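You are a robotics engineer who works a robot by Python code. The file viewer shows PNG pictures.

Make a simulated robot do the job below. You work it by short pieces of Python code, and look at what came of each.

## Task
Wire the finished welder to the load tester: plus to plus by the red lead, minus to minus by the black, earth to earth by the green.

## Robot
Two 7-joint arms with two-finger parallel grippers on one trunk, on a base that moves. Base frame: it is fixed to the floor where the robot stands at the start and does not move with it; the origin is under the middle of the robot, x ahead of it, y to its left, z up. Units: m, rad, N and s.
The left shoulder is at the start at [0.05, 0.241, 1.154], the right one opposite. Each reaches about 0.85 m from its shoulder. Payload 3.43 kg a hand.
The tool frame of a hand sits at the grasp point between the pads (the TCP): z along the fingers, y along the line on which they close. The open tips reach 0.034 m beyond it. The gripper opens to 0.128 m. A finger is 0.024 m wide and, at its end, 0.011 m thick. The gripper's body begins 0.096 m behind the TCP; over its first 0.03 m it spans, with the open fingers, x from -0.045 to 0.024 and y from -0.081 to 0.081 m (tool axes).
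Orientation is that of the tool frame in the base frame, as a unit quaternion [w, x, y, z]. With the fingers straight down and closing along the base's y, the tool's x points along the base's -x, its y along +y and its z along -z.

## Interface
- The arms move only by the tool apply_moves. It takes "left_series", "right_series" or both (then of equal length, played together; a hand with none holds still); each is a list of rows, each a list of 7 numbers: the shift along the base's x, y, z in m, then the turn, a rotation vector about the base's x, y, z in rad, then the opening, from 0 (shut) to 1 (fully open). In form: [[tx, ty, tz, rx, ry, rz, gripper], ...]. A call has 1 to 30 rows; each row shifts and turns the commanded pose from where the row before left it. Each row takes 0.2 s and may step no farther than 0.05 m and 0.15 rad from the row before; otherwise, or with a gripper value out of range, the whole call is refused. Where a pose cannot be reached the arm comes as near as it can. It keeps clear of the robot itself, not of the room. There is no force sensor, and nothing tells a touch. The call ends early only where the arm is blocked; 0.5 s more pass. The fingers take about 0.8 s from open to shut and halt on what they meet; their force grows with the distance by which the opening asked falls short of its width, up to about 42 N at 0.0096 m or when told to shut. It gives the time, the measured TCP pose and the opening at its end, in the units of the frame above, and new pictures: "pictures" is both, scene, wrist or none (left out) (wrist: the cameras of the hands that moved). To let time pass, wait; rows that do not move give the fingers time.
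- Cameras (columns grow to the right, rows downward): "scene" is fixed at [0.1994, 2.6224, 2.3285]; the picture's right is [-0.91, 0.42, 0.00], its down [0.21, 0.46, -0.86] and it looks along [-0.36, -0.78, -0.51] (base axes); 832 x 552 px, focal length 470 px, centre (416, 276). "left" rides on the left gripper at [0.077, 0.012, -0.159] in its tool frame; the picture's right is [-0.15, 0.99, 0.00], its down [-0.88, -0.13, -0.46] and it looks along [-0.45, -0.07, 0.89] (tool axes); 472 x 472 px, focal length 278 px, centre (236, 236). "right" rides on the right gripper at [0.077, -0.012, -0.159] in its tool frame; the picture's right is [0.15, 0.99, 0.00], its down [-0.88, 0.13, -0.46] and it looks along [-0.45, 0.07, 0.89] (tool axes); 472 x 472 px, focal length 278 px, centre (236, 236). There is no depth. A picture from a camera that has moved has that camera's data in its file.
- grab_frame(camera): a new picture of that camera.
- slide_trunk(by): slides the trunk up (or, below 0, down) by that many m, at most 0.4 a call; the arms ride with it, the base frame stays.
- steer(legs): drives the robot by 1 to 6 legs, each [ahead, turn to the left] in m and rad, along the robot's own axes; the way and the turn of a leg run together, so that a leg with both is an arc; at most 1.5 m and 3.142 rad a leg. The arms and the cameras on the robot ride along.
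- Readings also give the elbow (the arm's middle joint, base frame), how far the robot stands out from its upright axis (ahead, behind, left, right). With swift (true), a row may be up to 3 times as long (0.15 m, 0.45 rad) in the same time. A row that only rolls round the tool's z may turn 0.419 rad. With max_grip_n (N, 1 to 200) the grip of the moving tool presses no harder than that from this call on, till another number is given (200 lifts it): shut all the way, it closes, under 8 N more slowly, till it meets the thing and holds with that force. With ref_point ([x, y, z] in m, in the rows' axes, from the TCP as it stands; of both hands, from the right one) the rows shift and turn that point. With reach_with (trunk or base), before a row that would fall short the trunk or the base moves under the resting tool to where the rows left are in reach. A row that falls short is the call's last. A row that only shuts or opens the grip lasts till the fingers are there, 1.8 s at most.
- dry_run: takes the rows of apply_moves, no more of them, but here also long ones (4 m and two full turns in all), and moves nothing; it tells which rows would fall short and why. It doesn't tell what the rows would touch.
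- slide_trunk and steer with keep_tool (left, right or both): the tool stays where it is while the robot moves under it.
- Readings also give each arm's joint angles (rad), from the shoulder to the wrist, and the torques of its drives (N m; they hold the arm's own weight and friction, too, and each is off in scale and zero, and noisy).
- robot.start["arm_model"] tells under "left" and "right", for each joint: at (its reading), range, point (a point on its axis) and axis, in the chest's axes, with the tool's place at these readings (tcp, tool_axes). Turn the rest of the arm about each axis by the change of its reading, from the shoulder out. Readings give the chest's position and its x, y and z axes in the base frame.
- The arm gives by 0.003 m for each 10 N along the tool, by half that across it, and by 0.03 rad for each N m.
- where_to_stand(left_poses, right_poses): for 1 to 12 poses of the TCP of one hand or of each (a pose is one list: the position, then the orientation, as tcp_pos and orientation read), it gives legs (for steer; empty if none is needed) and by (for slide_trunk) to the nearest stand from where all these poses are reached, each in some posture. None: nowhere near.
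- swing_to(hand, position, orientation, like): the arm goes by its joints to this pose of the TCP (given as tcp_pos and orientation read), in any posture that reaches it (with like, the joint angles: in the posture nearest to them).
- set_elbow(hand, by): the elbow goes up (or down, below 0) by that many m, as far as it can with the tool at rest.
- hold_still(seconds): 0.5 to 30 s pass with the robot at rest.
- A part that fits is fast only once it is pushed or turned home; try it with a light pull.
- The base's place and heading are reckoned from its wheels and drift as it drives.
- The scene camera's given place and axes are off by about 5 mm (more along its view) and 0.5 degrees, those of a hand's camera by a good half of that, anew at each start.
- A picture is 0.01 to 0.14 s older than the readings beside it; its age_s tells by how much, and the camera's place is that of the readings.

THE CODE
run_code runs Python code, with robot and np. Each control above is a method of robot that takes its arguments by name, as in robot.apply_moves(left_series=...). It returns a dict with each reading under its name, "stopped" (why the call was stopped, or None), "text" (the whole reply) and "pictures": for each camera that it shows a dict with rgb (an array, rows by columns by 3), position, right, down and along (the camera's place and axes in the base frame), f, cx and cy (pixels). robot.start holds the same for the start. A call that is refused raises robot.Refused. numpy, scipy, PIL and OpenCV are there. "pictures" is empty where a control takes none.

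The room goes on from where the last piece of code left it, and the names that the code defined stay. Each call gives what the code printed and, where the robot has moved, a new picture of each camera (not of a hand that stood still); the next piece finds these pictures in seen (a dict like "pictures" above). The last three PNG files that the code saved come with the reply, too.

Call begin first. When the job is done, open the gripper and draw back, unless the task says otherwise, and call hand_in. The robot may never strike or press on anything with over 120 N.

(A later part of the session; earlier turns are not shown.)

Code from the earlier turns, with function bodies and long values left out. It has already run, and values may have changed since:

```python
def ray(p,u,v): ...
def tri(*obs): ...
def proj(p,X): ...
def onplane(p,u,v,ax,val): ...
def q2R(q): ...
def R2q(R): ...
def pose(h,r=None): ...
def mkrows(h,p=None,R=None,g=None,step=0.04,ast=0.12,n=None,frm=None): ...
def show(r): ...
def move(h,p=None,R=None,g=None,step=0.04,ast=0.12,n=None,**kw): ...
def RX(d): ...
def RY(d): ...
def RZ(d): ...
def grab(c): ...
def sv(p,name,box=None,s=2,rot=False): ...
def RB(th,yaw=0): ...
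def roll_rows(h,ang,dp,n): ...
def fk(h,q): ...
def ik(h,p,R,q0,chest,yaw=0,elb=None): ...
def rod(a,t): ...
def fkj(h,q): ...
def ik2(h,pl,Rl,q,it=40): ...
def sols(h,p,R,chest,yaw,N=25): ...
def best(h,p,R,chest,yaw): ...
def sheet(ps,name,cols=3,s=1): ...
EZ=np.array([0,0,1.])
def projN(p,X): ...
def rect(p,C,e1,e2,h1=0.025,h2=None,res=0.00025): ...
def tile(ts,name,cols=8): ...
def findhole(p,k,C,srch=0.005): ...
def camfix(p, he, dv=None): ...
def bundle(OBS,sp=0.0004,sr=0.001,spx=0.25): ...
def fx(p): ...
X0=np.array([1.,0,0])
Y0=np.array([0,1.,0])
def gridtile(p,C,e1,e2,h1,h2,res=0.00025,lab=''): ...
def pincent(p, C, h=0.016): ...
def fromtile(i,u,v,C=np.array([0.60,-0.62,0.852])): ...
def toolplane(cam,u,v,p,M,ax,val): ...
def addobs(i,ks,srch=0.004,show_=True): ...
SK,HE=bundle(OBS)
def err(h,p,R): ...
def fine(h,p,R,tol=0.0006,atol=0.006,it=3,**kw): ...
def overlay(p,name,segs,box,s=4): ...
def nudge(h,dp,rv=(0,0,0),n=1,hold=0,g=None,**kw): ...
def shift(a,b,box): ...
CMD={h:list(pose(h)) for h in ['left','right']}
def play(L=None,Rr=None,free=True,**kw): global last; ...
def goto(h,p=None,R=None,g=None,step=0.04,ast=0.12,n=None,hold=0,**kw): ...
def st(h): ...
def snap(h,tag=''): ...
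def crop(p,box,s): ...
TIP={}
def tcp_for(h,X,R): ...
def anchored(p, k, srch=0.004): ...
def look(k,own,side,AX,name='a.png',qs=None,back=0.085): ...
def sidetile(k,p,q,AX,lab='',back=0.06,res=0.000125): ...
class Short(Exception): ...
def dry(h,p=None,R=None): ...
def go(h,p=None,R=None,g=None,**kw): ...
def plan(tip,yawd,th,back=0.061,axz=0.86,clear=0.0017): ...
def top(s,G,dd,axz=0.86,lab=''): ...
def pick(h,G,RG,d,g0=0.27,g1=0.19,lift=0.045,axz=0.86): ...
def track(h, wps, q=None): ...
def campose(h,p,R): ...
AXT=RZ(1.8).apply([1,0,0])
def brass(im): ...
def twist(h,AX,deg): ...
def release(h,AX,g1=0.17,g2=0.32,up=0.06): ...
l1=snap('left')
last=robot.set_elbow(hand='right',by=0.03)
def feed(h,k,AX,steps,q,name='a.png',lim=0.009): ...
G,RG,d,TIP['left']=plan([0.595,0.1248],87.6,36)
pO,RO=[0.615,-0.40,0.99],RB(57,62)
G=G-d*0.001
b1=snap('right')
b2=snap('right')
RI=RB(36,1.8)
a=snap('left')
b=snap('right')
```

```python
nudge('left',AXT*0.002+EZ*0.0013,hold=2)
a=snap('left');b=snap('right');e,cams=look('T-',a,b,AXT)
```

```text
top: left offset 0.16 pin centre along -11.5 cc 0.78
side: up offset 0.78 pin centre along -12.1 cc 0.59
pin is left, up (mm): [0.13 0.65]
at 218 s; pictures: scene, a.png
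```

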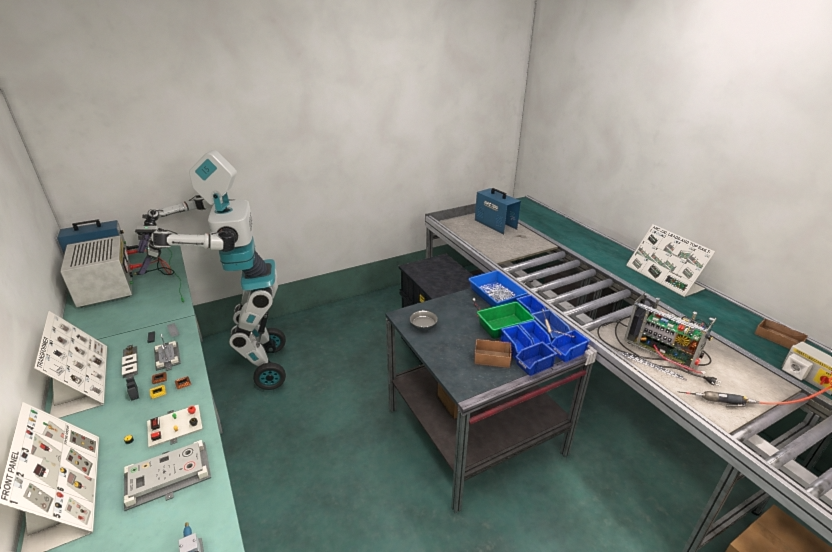

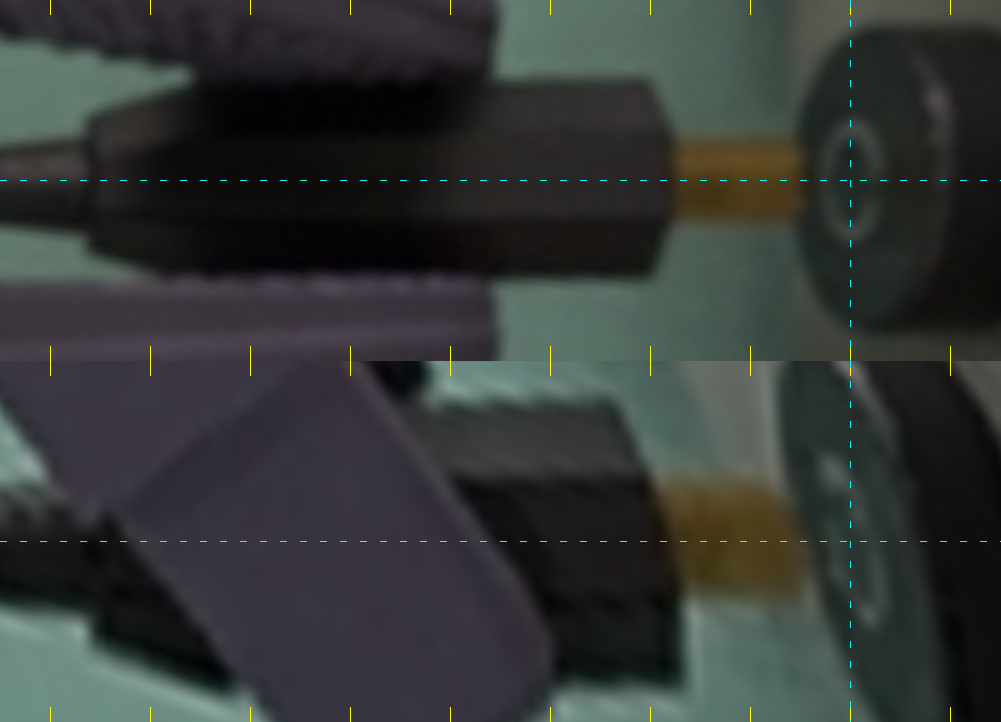

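```python
nudge('left',AXT*0.002-EZ*0.0004,hold=1)
feed('left','T-',AXT,[0.005,0.004,0.004,0.005,0.004,0.004,0.003,0.002],cams[1],lim=0.0095)
```

```text
cmd depth -1.1 read depth -0.4 lag [ 0.7  0.9 -0.4] tq [-1.27, -0.63, -0.01, 0.03] op 0.019
cmd depth 2.9 read depth 3.3 lag [ 0.4  0.3 -1.1] tq [-2.33, -1.17, -0.04, -0.02] op 0.019
cmd depth 6.9 read depth 7.5 lag [ 0.6  0.8 -0.1] tq [-2.51, -1.54, -0.09, 0.06] op 0.019
cmd depth 11.9 read depth 8.9 lag [-3.1  1.1 -0.7] tq [-3.8, -2.17, -0.2, 0.03] op 0.019
left OFF TRACK [-6.5  1.3  1. ] [0.  0.6 0.2] ["left joints allow a turn about the tool's z of: [4.712, -1.745]"]
cmd depth 15.9 read depth 9.5 lag [-6.5  1.3  1. ] tq [-5.71, -2.89, -0.49, -0.11] op 0.019
cmd depth 19.9 read depth 15.4 lag [-4.5  0.5  0.2] tq [-5.28, -3.0, -0.59, -0.03] op 0.019
left OFF TRACK [-7.5  0.3  0.3] [0.  0.7 0.2] ["left joints allow a turn about the tool's z of: [4.712, -1.745]"]
cmd depth 22.9 read depth 15.4 lag [-7.5  0.3  0.3] tq [-7.01, -3.86, -0.76, -0.02] op 0.019
left OFF TRACK [-9.4  0.2  0.4] [0.  0.8 0.2] ["left joints allow a turn about the tool's z of: [4.712, -1.745]"]
cmd depth 24.9 read depth 15.5 lag [-9.4  0.2  0.4] tq [-8.35, -4.57, -1.02, -0.09] op 0.019
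at 225 s; pictures: scene, left, a.png, b.png
```

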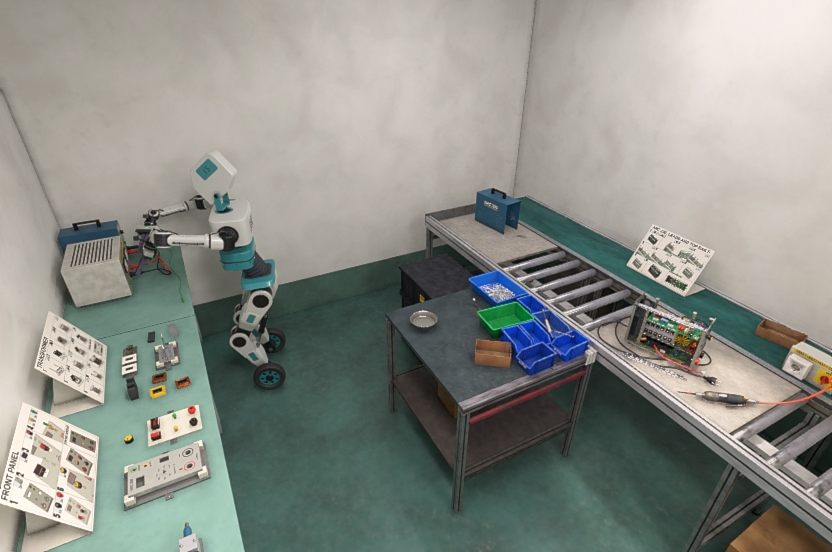

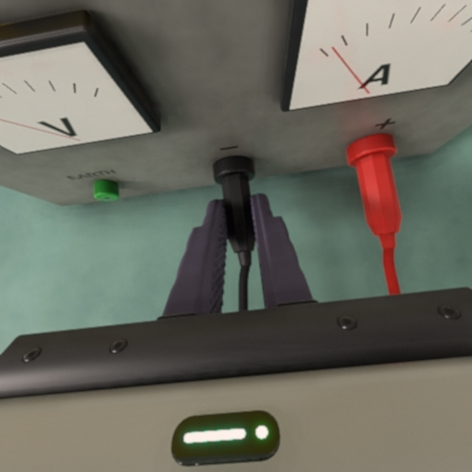

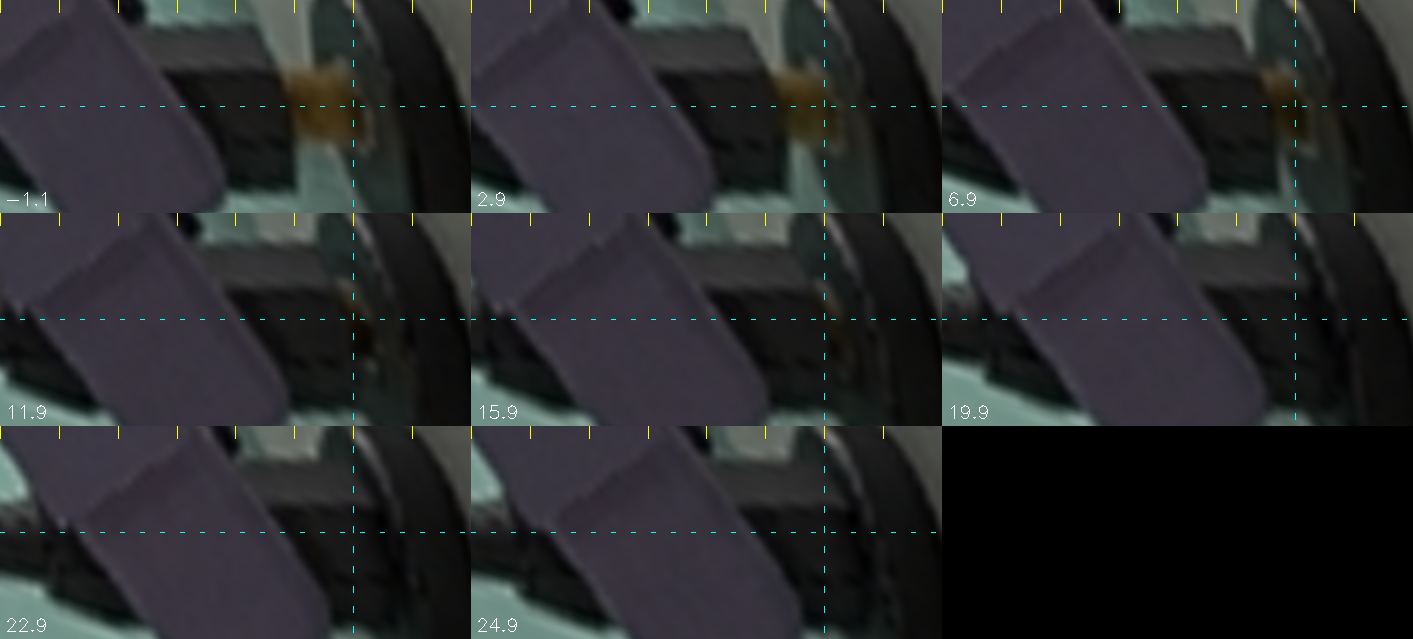

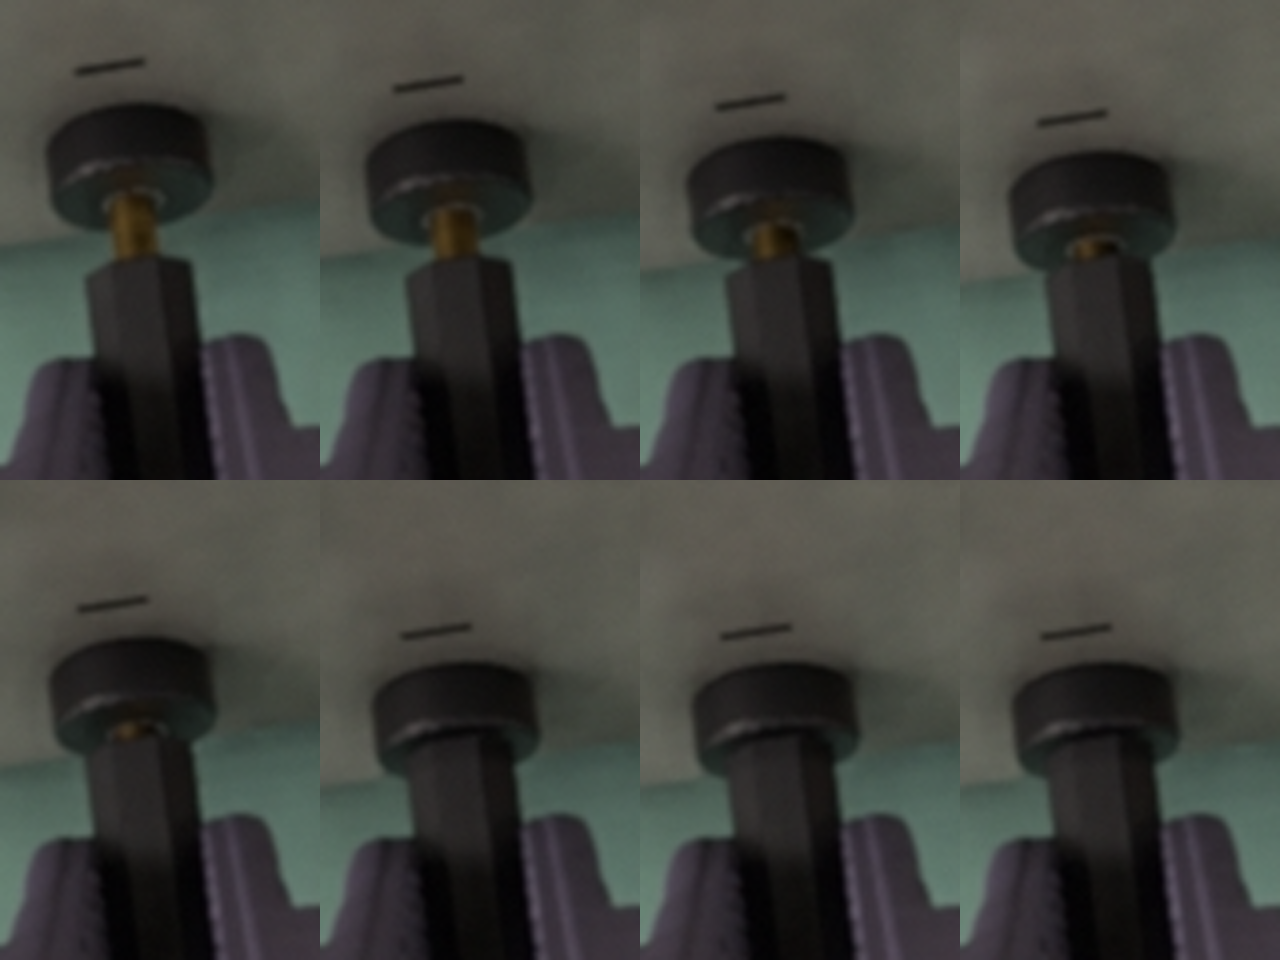

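```python
nudge('left',-AXT*0.0085,n=4,hold=1,free=False)
go('right',[0.61,-0.54,1.05],RB(35,5))
tot=0;ts=[]
for dg in (5,5,5,5,5):
    l_=twist('left',AXT,dg);tot+=dg
    if abs(l_)>0.7 or last['left_opening']>0.0196: break
print(tot)
for s_ in (0,-0.004,-0.002,-0.002):
    nudge('left',AXT*s_,n=2,hold=1,free=False);p,R=pose('left');tip=CMD['left'][0]+CMD['left'][1].apply(TIP['left'])-SK['T-']
    print('cmd',round(tip@AXT*1000,1),'read',round((tip+p-CMD['left'][0])@AXT*1000,1),last['left_joint torques']);ts.append(crop(snap('left'),(200,110,280,230),4))
tile(ts,'a.png',4)
```

```text
right cmd [ 0.6102 -0.5401  1.0499] read-cmd mm [ 0.8 -0.6 -0.5] deg [-0.09  0.13 -0.08] op 0.0065 J [2.035, 0.873, -1.958, 1.541, -1.494, 0.986, 0.38] elb [0.1934, -0.6496, 1.2407]
lag mm [-1.   0.5  0. ] deg [-0.16  0.24  0.2 ] op 0.019 tq [16.09, 2.23, 5.32, -3.22, -1.79, -0.21, -0.04] J2 0.077
lag mm [-0.8  0.5 -0.1] deg [-0.25  0.15  0.35] op 0.019 tq [16.43, 2.59, 4.63, -2.7, -1.84, -0.24, 0.03] J2 0.01
lag mm [-2.   1.7 -1. ] deg [-0.36  0.04  0.24] op 0.019 tq [15.49, 2.97, 4.47, -2.67, -1.61, -0.38, -0.07] J2 -0.054
lag mm [-1.8  0.9 -0.5] deg [-0.43  0.35  0.09] op 0.019 tq [16.09, 2.48, 3.73, -3.2, -1.86, -0.19, -0.07] J2 -0.12
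lag mm [-1.6  0.5 -0.9] deg [-0.25  0.43  0.1 ] op 0.019 tq [16.63, 1.92, 3.51, -3.44, -1.69, -0.19, -0.06] J2 -0.195
25
cmd 16.4 read 14.9 [16.03, 2.3, 3.62, -3.28, -1.74, -0.22, -0.07]
cmd 12.4 read 14.7 [15.32, 0.93, 4.12, -1.31, -0.45, 0.41, 0.05]
cmd 10.4 read 14.5 [14.61, 0.51, 4.55, -0.52, 0.33, 0.86, 0.09]
left OFF TRACK [5.9 1.4 0.7] [-0.4 -0.4 -0.5] ["left joints allow a turn about the tool's z of: [4.363, -1.92]"]
cmd 8.4 read 14.4 [14.04, -0.48, 5.02, 0.36, 1.08, 1.26, 0.14]
at 235 s; pictures: scene, right, left, a.png
```

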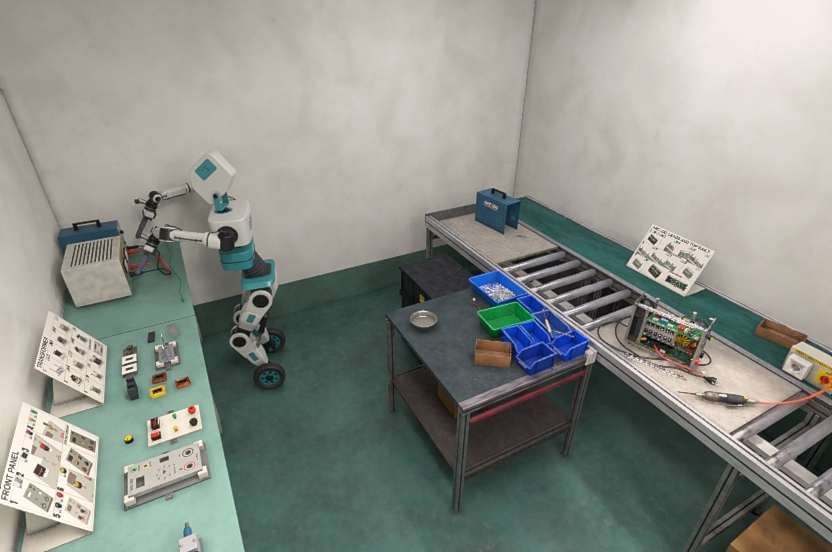

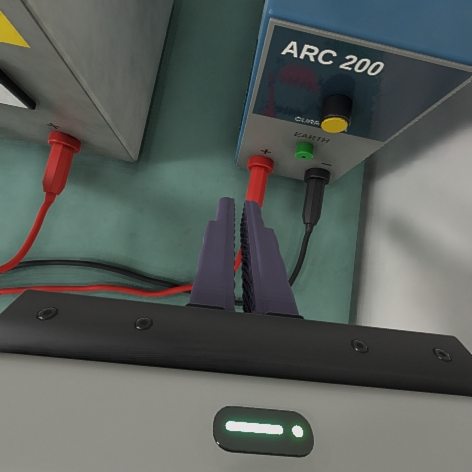

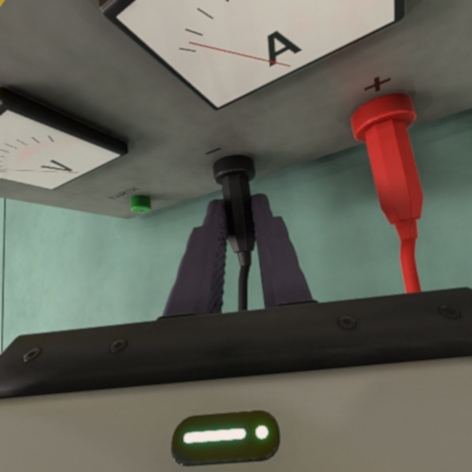

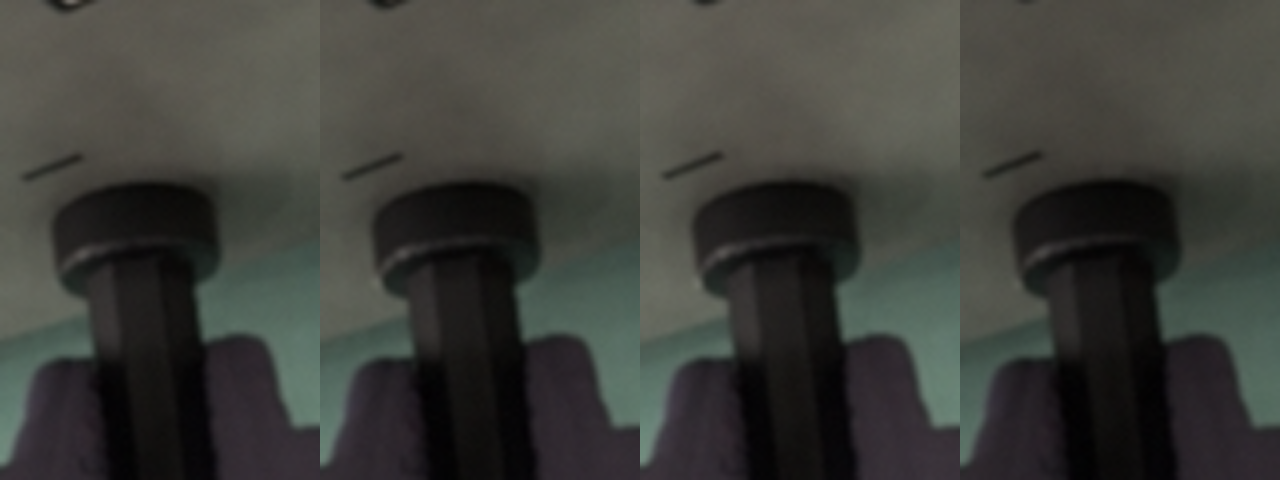

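```python
ts=[]
def pulls(steps):
    for s_ in steps:
        nudge('left',AXT*s_,n=max(1,int(abs(s_)/0.002)),hold=1,free=False);p,R=pose('left');tip=CMD['left'][0]+CMD['left'][1].apply(TIP['left'])-SK['T-']
        print('cmd',round(tip@AXT*1000,1),'read',round((tip+p-CMD['left'][0])@AXT*1000,1),last['left_joint torques']);ts.append(crop(snap('left'),(200,110,280,230),4))
pulls((-0.0013,-0.0012));tile(ts,'a.png',4)
```

```text
left OFF TRACK [6.9 1.7 0.5] [-0.3 -0.6 -0.7] ["left joints allow a turn about the tool's z of: [4.363, -1.571]"]
cmd 7.1 read 14.1 [13.25, -1.26, 5.1, 0.69, 1.51, 1.66, 0.17]
left OFF TRACK [ 6.8  1.4 -1.4] [-0.3 -0.8 -0.5] ["left joints allow a turn about the tool's z of: [4.363, -1.571]"]
cmd 5.9 read 12.8 [13.09, -1.83, 5.38, 0.62, 1.72, 1.67, 0.09]
at 236 s; pictures: scene, a.png
```

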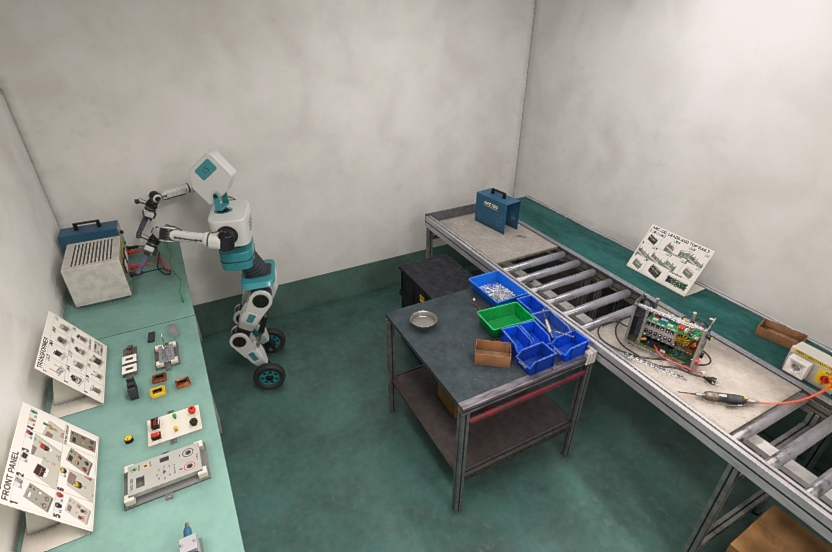

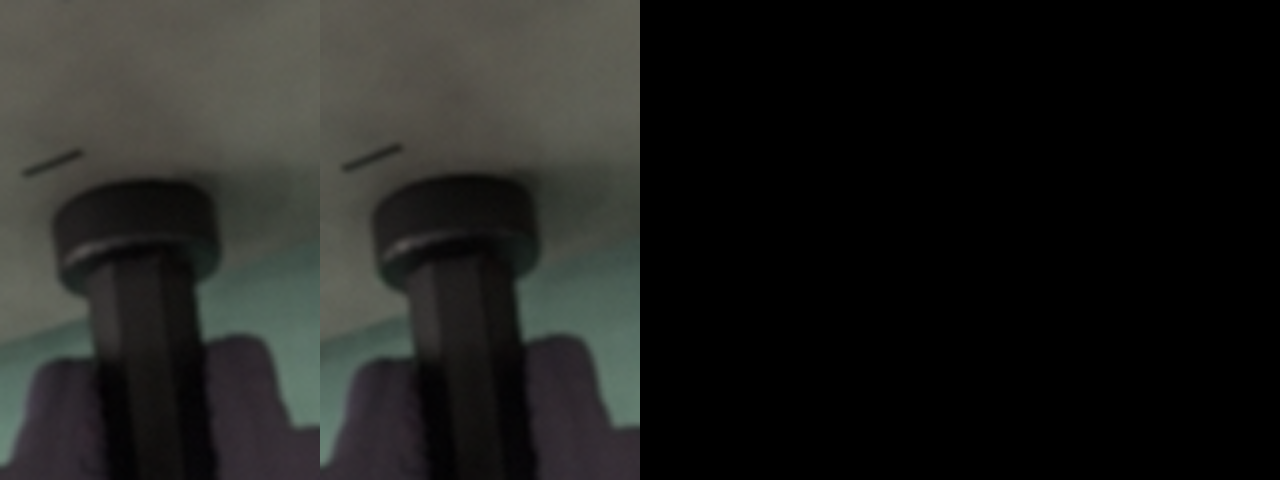

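```python
ts=[]
pulls((0.010,0.006,-0.006))
for dg in (-10,-10,-5): twist('left',AXT,dg)
pulls((0.008,-0.008));tile(ts,'c.png',5)
release('left',AXT)
sv(grab('scene'),'b.png',(100,200,240,340),6)
```

```text
cmd 15.9 read 13.6 [15.3, 2.6, 2.85, -3.57, -1.63, -0.31, 0.05]
left OFF TRACK [-6.8 -0.2  0.2] [0.2 0.5 0.4] ["left joints allow a turn about the tool's z of: [4.363, -1.745]"]
cmd 21.9 read 15.2 [16.56, 4.96, 2.15, -4.67, -2.92, -1.27, -0.04]
cmd 15.9 read 15.1 [15.64, 3.05, 3.19, -3.4, -1.49, 0.08, -0.02]
lag mm [-1.   0.4 -1.2] deg [-0.08  0.17  0.11] op 0.019 tq [15.06, 2.46, 3.8, -3.15, -1.53, 0.07, 0.09] J2 -0.058
lag mm [-1.5  0.7  0.3] deg [-0.09  0.25 -0.02] op 0.019 tq [15.69, 2.01, 5.05, -3.43, -1.42, 0.07, 0.04] J2 0.073
lag mm [-1.5  1.1  0.3] deg [ 0.02  0.25 -0.18] op 0.019 tq [15.46, 1.45, 5.48, -3.34, -1.41, 0.08, 0.04] J2 0.14
left OFF TRACK [-9.2  0.7  0.8] [0.2 0.8 0.1] ["left joints allow a turn about the tool's z of: [4.712, -1.745]"]
cmd 23.9 read 14.7 [18.31, 5.28, 4.68, -7.64, -4.18, -0.45, -0.12]
cmd 15.9 read 14.5 [15.61, 2.01, 5.22, -3.13, -1.58, -0.14, -0.04]
left cmd [ 0.6266 -0.2364  0.9913] read-cmd mm [ 0.5  1.4 -1. ] deg [-0.07 -0.09 -0.17] op 0.0412 J [1.874, 0.168, -1.864, 1.534, -1.901, 1.367, 1.669] elb [0.4484, 0.0519, 1.24]
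at 248 s; pictures: scene, left, c.png, a.png, b.png
```

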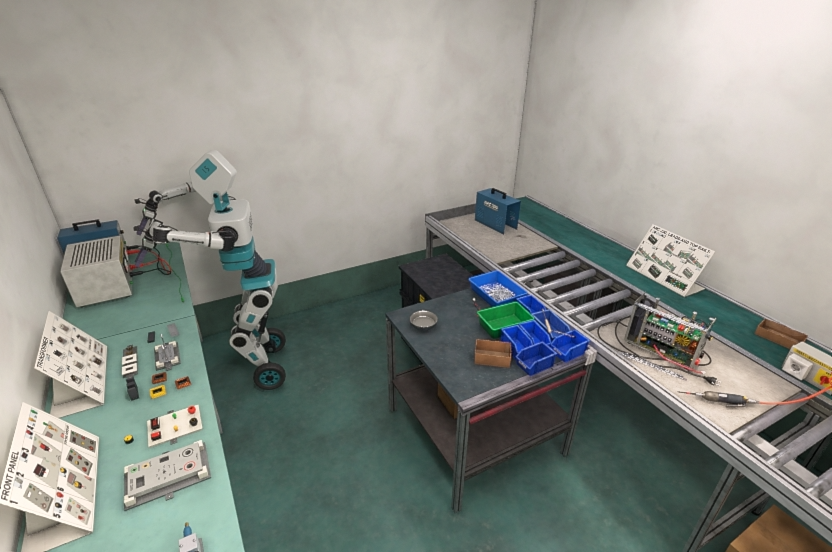

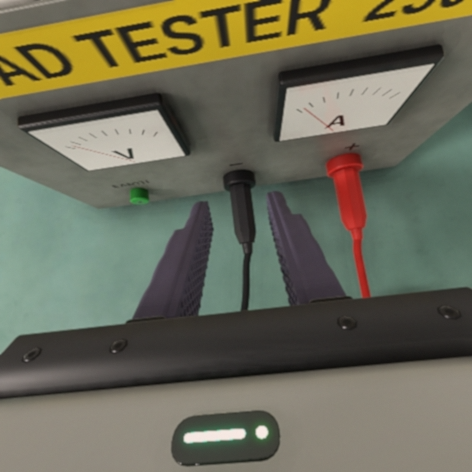

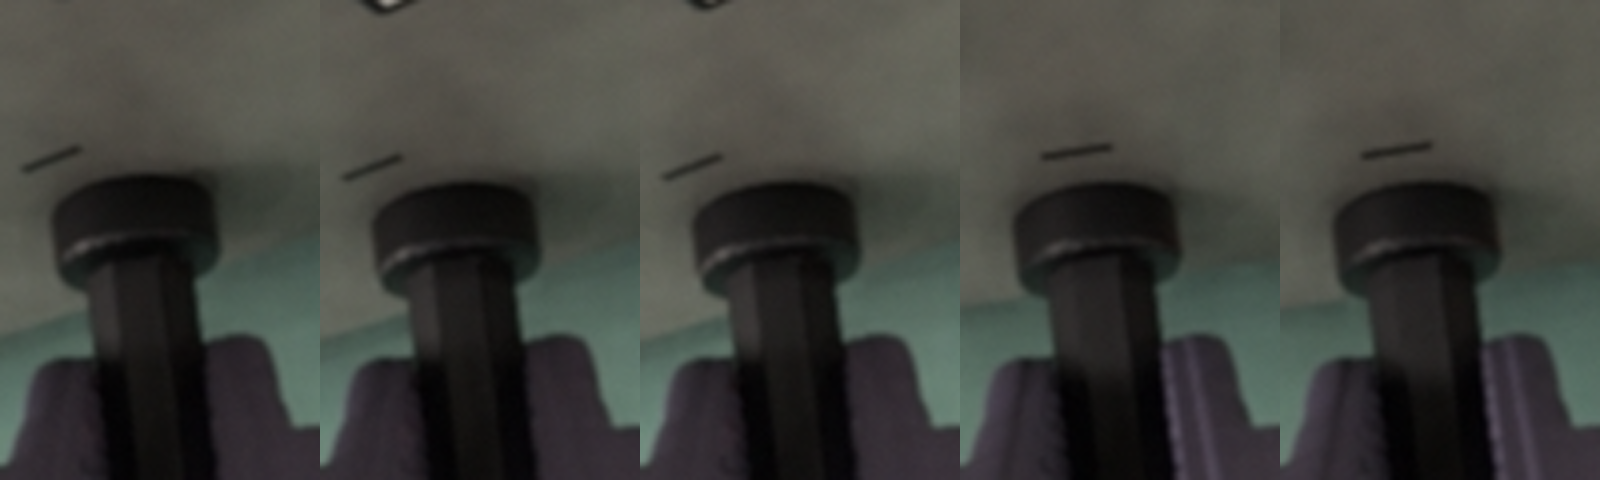

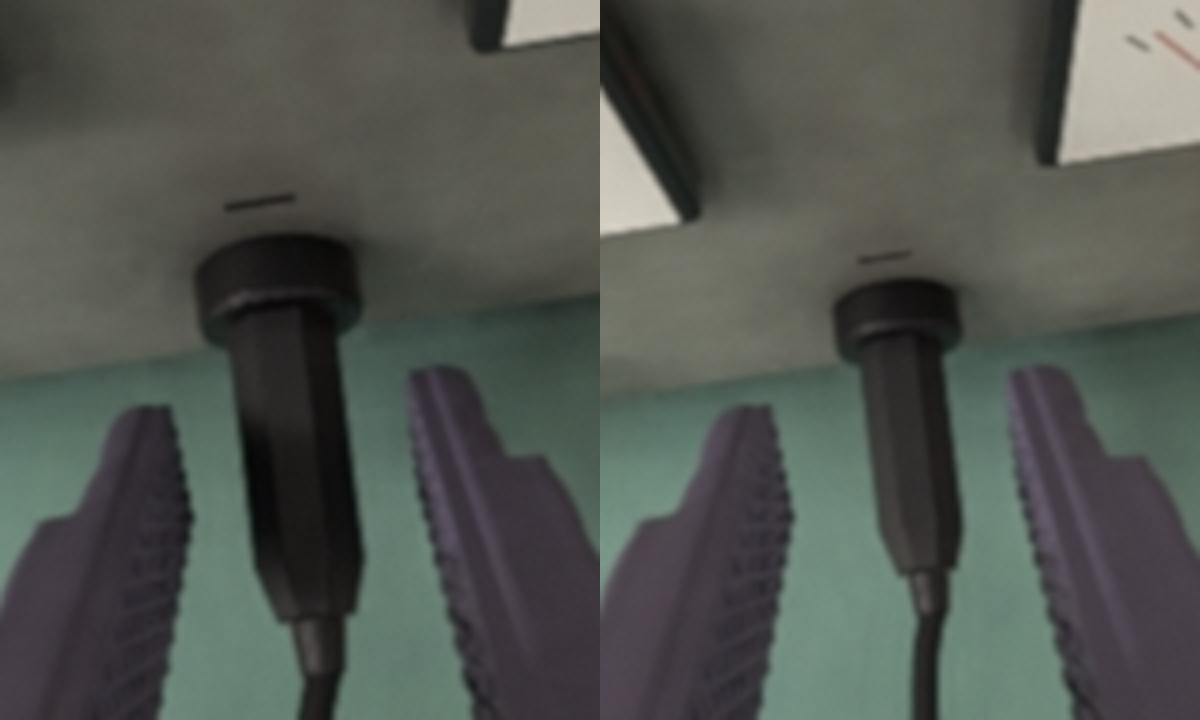

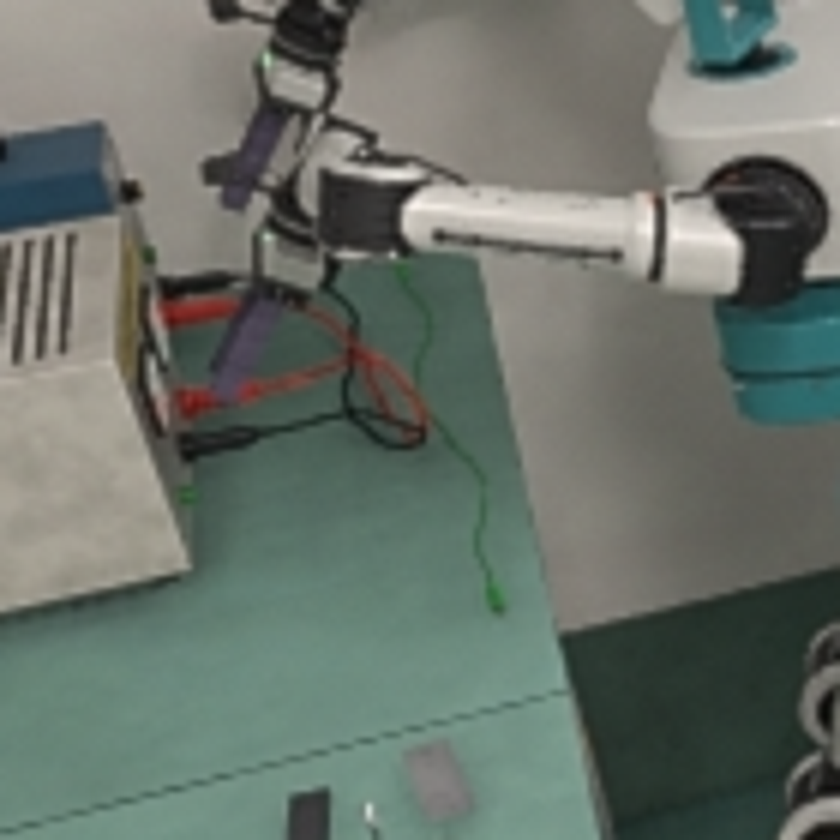

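```python
go('left',[0.57,-0.10,1.05],RB(36,10),g=0.4)
go('left',[0.53,0.05,0.99],RB(33,55))
for th in (36,33,30,26):
    G,RG,d,_=plan([0.44,0.135],95,th,back=0.052,axz=0.857);print(th);track('left',[(G+[0,0,0.04],RG),(G,RG)])
    print(dry('left',G,RG))
go('left',[0.48,0.09,0.96],RB(30,80),hold=1)
s=snap('left')
tile([gridtile(fx(s),np.array([0.45,0.10,0.857]),Y0,X0,0.07,0.04,res=0.000125)],'a.png',1)
```

```text
left cmd [ 0.5703 -0.0999  1.0496] read-cmd mm [ 1.3  0.2 -1.4] deg [-0.19  0.25 -0.04] op 0.0511 J [2.086, 0.55, -1.85, 2.007, -1.785, 1.529, 1.81] elb [0.4167, 0.1736, 1.2815]
left cmd [0.5302 0.0499 0.99  ] read-cmd mm [ 0.6 -0.3  0. ] deg [-0.    0.21 -0.04] op 0.0511 J [2.04, 0.764, -1.984, 2.101, -1.696, 1.775, 2.409] elb [0.4003, 0.2353, 1.252]
36
fail [0.4445 0.0832 0.9263] 0.82 [ 1.93  0.72 -2.04  2.1  -1.54  1.86  2.97]
left hand would fall short: row 5 (row 5: joint 6, 7 at its end (1 is at the shoulder); short by 0.029 m and 0.14 rad; another posture of the arm reaches the last pose; with reach_with the robot looks for a place from which the rows are in reach)
33
fail [0.4445 0.0832 0.9268] 0.82 [ 1.94  0.76 -2.03  2.12 -1.54  1.83  2.96]
left hand would fall short: row 5 (row 5: joint 6, 7 at its end (1 is at the shoulder); short by 0.026 m and 0.122 rad; another posture of the arm reaches the last pose; with reach_with the robot looks for a place from which the rows are in reach)
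30
fail [0.4445 0.0832 0.9271] 0.91 [ 1.93  0.8  -2.02  2.13 -1.53  1.81  3.  ]
left hand would fall short: row 5 (row 5: joint 6, 7 at its end (1 is at the shoulder); short by 0.019 m and 0.105 rad; another posture of the arm reaches the last pose; with reach_with the robot looks for a place from which the rows are in reach)
26
fail [0.4445 0.0832 0.9275] 0.91 [ 1.94  0.85 -2.01  2.15 -1.53  1.78  2.98]
left hand would fall short: row 5 (row 5: joint 6, 7 at its end (1 is at the shoulder); short by 0.013 m and 0.07 rad; another posture of the arm reaches the last pose; with reach_with the robot looks for a place from which the rows are in reach)
left cmd [0.4801 0.0902 0.9603] read-cmd mm [0.3 0.7 1.2] deg [-0.18  0.08  0.22] op 0.0511 J [1.991, 0.864, -2.019, 2.138, -1.578, 1.82, 2.8] elb [0.3916, 0.2587, 1.2345]
at 253 s; pictures: scene, left, a.png
```

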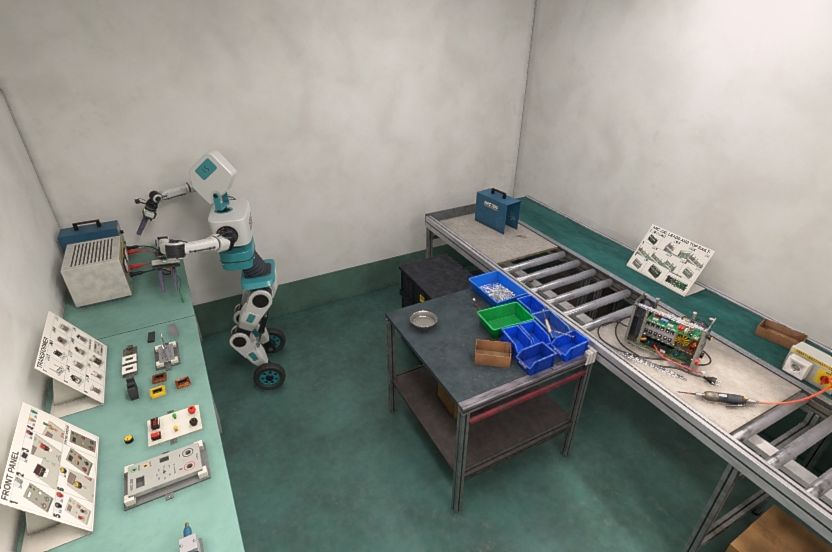

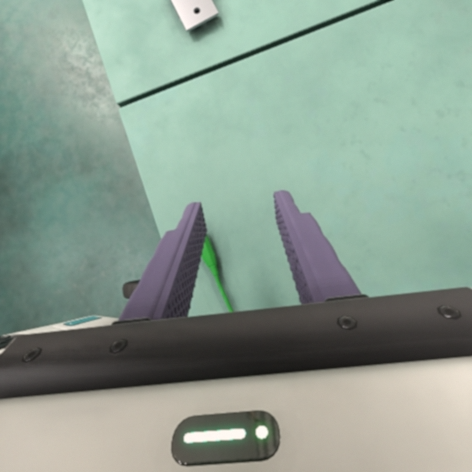

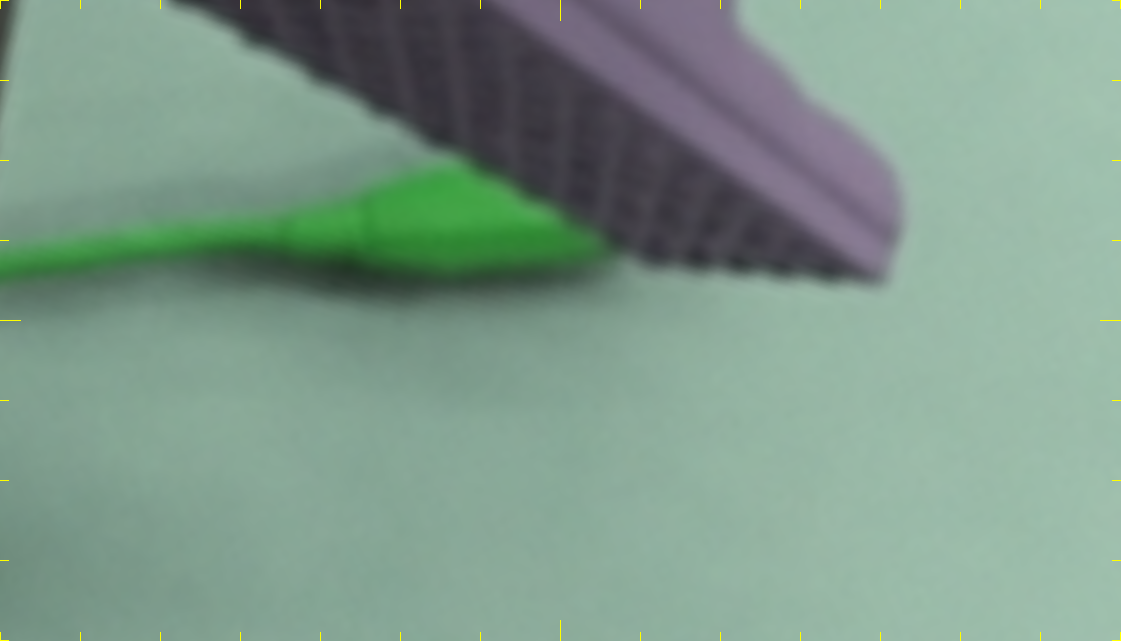

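```python
G,RG,d,_=plan([0.432,0.131],97,38,back=0.054,axz=0.857)
TIPs=dict(TIP)
track('right',[([0.56,-0.3,1.08],RB(38,30)),([0.48,-0.02,1.02],RB(38,80)),(G+[0,0,0.04],RG),(G,RG),([0.55,-0.05,1.0],RB(38,45)),([0.60,-0.137,0.935],RB(38,2)),([0.645,-0.135,0.935],RB(38,2))])
for mg,q,el in sols('left',G,RG,np.array(last['chest position']),-12,40)[:6]: print('L',round(mg,2),q.round(2),el.round(2))
for mg,q,el in sols('right',G,RG,np.array(last['chest position']),-12,40)[:6]: print('R',round(mg,2),q.round(2),el.round(2))
```

```text
[ 0.56 -0.3   1.08] [ 2.08  0.63 -1.84  1.85 -1.49  0.91  0.53] elb [ 0.242 -0.604  1.277] wrist [ 0.434 -0.373  1.266] min elb y -0.653
[ 0.48 -0.02  1.02] [ 1.78  0.03 -1.64  1.53 -1.26  0.86 -0.15] elb [ 0.35  -0.445  1.219] wrist [ 0.455 -0.163  1.206] min elb y -0.653
[0.439 0.077 0.926] [ 1.54 -0.28 -1.68  1.24 -1.25  0.86 -0.52] elb [ 0.359 -0.35   1.144] wrist [ 0.456 -0.067  1.112] min elb y -0.653
[0.439 0.077 0.886] [ 1.47 -0.29 -1.74  1.2  -1.28  0.81 -0.56] elb [ 0.356 -0.346  1.121] wrist [ 0.456 -0.067  1.072] min elb y -0.653
[ 0.55 -0.05  1.  ] [ 1.97 -0.04 -1.9   1.55 -1.58  0.7   0.72] elb [ 0.339 -0.421  1.268] wrist [ 0.447 -0.153  1.186] min elb y -0.653
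[ 0.6   -0.137  0.935] [ 1.96 -0.16 -2.1   1.49 -1.86  0.93  1.61] elb [ 0.343 -0.384  1.26 ] wrist [ 0.455 -0.142  1.121] min elb y -0.653
[ 0.645 -0.135  0.935] [ 1.89 -0.2  -2.1   1.27 -1.79  0.9   1.43] elb [ 0.35  -0.373  1.238] wrist [ 0.5   -0.14   1.121] min elb y -0.653
L 0.0 [ 1.54  0.75 -1.81  2.06  1.48 -2.01  0.09] [0.43 0.22 1.14]
L 0.0 [ 1.54  0.75 -1.81  2.06  1.48 -2.01  0.09] [0.43 0.22 1.14]
R 0.12 [ 1.35 -0.28 -1.6   1.2  -1.46  0.93 -0.53] [ 0.35 -0.35  1.09]
R 0.11 [ 1.43 -0.29 -1.69  1.2  -1.35  0.85 -0.54] [ 0.35 -0.35  1.11]
R 0.02 [ 0.91 -0.38 -1.09  1.2  -2.07  1.36 -0.62] [ 0.3  -0.31  0.99]
at 253 s; pictures: none, as the robot has not moved
```

```python
track('left',[([0.52,0.18,1.08],RB(35,40)),([0.58,0.30,1.12],RB(40,0))])
go('left',[0.52,0.18,1.08],RB(35,40))
go('left',[0.58,0.30,1.12],RB(40,0))
go('right',[0.56,-0.3,1.08],RB(38,30),g=0.28)
go('right',[0.48,-0.02,1.02],RB(38,80))
go('right',G+[0,0,0.04],RG,step=0.025,hold=1)
s0=snap('right');tile([top(s0,G,d,0.857)],'a.png',1)
```

```text
[0.52 0.18 1.08] [ 2.35  1.33 -1.94  2.28 -1.8   1.88  1.71] elb [0.282 0.355 1.214] wrist [0.416 0.093 1.273] min elb y 0
[0.58 0.3  1.12] [ 2.47  1.73 -1.85  1.92 -1.76  1.54  0.35] elb [0.199 0.386 1.126] wrist [0.428 0.3   1.301] min elb y 0
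left cmd [0.5199 0.1802 1.08  ] read-cmd mm [-0.5  0.9 -0.2] deg [ 0.14 -0.09  0.01] op 0.0511 J [2.306, 1.325, -1.901, 2.276, -1.805, 1.885, 1.707] elb [0.2813, 0.3576, 1.2111]
left cmd [0.5802 0.3004 1.1202] read-cmd mm [0.9 1.7 0.8] deg [-0.23 -0.19  0.11] op 0.0511 J [2.423, 1.726, -1.806, 1.906, -1.749, 1.531, 0.356] elb [0.1998, 0.3872, 1.1259]
right cmd [ 0.5603 -0.3     1.0799] read-cmd mm [ 1.1  0.1 -0.3] deg [-0.12  0.12 -0.1 ] op 0.036 J [2.066, 0.634, -1.827, 1.836, -1.492, 0.923, 0.525] elb [0.2436, -0.6027, 1.276]
right cmd [ 0.48   -0.0199  1.0202] read-cmd mm [0.2 0.6 0.8] deg [-0.18  0.03 -0.03] op 0.036 J [1.775, 0.035, -1.628, 1.527, -1.267, 0.876, -0.159] elb [0.3509, -0.4457, 1.2166]
right cmd [0.4386 0.0775 0.9262] read-cmd mm [0.  0.4 1.5] deg [ 0.03  0.19 -0.18] op 0.036 J [1.532, -0.276, -1.665, 1.225, -1.26, 0.88, -0.518] elb [0.3568, -0.3502, 1.1386]
at 262 s; pictures: scene, right, left, a.png
```

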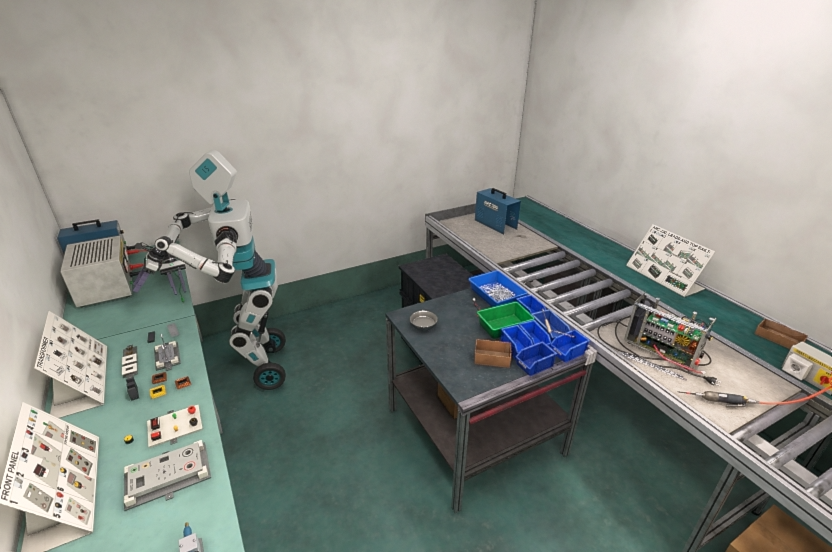

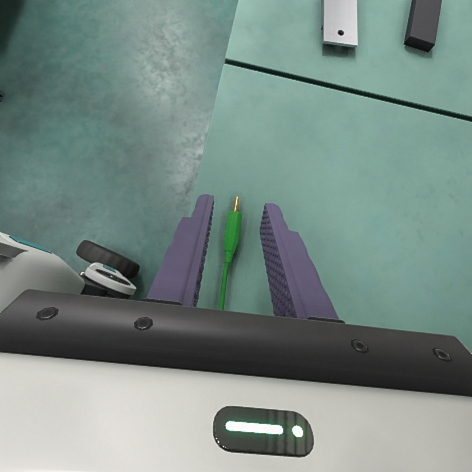

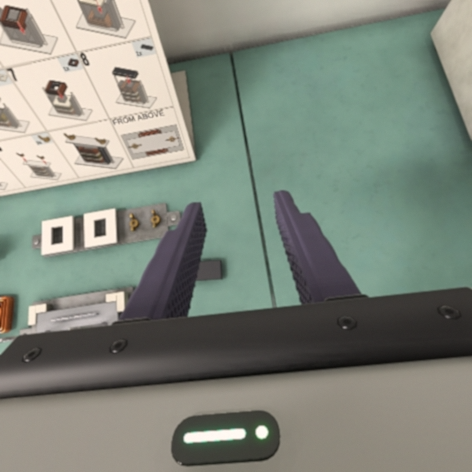

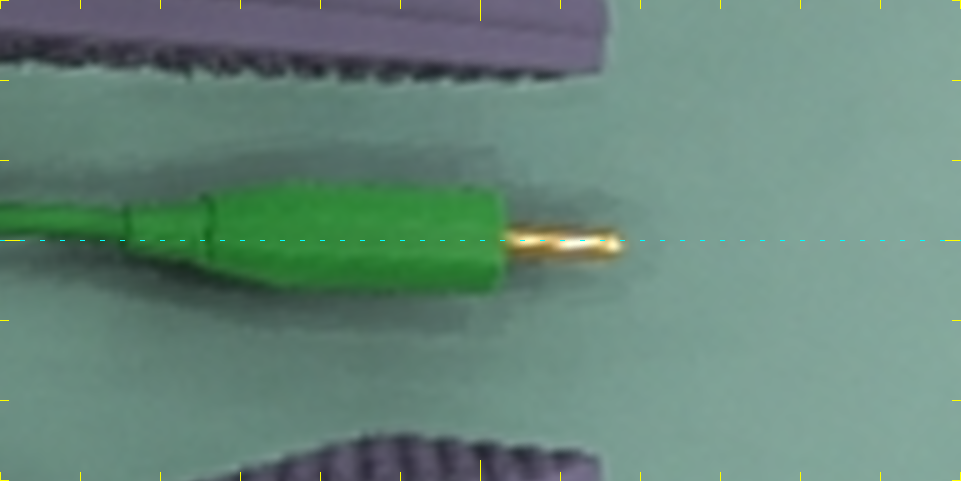

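```python
nn=np.cross(EZ,d);tip=G+d*0.0472-nn*0.0005
G,RG,d,TIP['right']=plan(tip,94.8,38,back=0.048,axz=0.8565,clear=0.001);print(G,TIP['right'])
go('right',G+[0,0,0.03],RG,g=0.23,hold=1)
pick('right',G,RG,d,g0=0.23,g1=0.13,lift=0.04,axz=0.8565)
```

```text
[0.4373 0.0765 0.8852] [0.0202 0.     0.0522]
right cmd [0.4373 0.0765 0.9152] read-cmd mm [ 0.5 -1.1  0.4] deg [-0.08  0.13  0.05] op 0.0293 J [1.548, -0.267, -1.716, 1.257, -1.26, 0.819, -0.469] elb [0.3588, -0.3523, 1.1449]
right cmd [0.4376 0.0761 0.8933] read-cmd mm [ 0.9 -1.5  0.6] deg [-0.07  0.1   0.04] op 0.0293 J [1.51, -0.271, -1.745, 1.248, -1.279, 0.791, -0.483] elb [0.3561, -0.351, 1.1294]
right cmd [0.4373 0.0765 0.8852] read-cmd mm [ 1.2 -1.5 -0.3] deg [-0.08  0.13  0.05] op 0.0293 J [1.491, -0.276, -1.756, 1.236, -1.286, 0.78, -0.494] elb [0.3573, -0.3496, 1.1246]
right cmd [0.4373 0.0765 0.8852] read-cmd mm [ 1.1 -1.5 -0.3] deg [-0.08  0.13  0.05] op 0.0116 J [1.491, -0.276, -1.756, 1.236, -1.286, 0.78, -0.494] elb [0.3573, -0.3496, 1.1246]
right cmd [0.4376 0.0761 0.925 ] read-cmd mm [ 1.2 -1.7 -0.5] deg [-0.07  0.1   0.04] op 0.0116 J [1.564, -0.264, -1.7, 1.267, -1.258, 0.833, -0.459] elb [0.3572, -0.3547, 1.1479]
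at 269 s; pictures: scene, right, a.png, b.png
```

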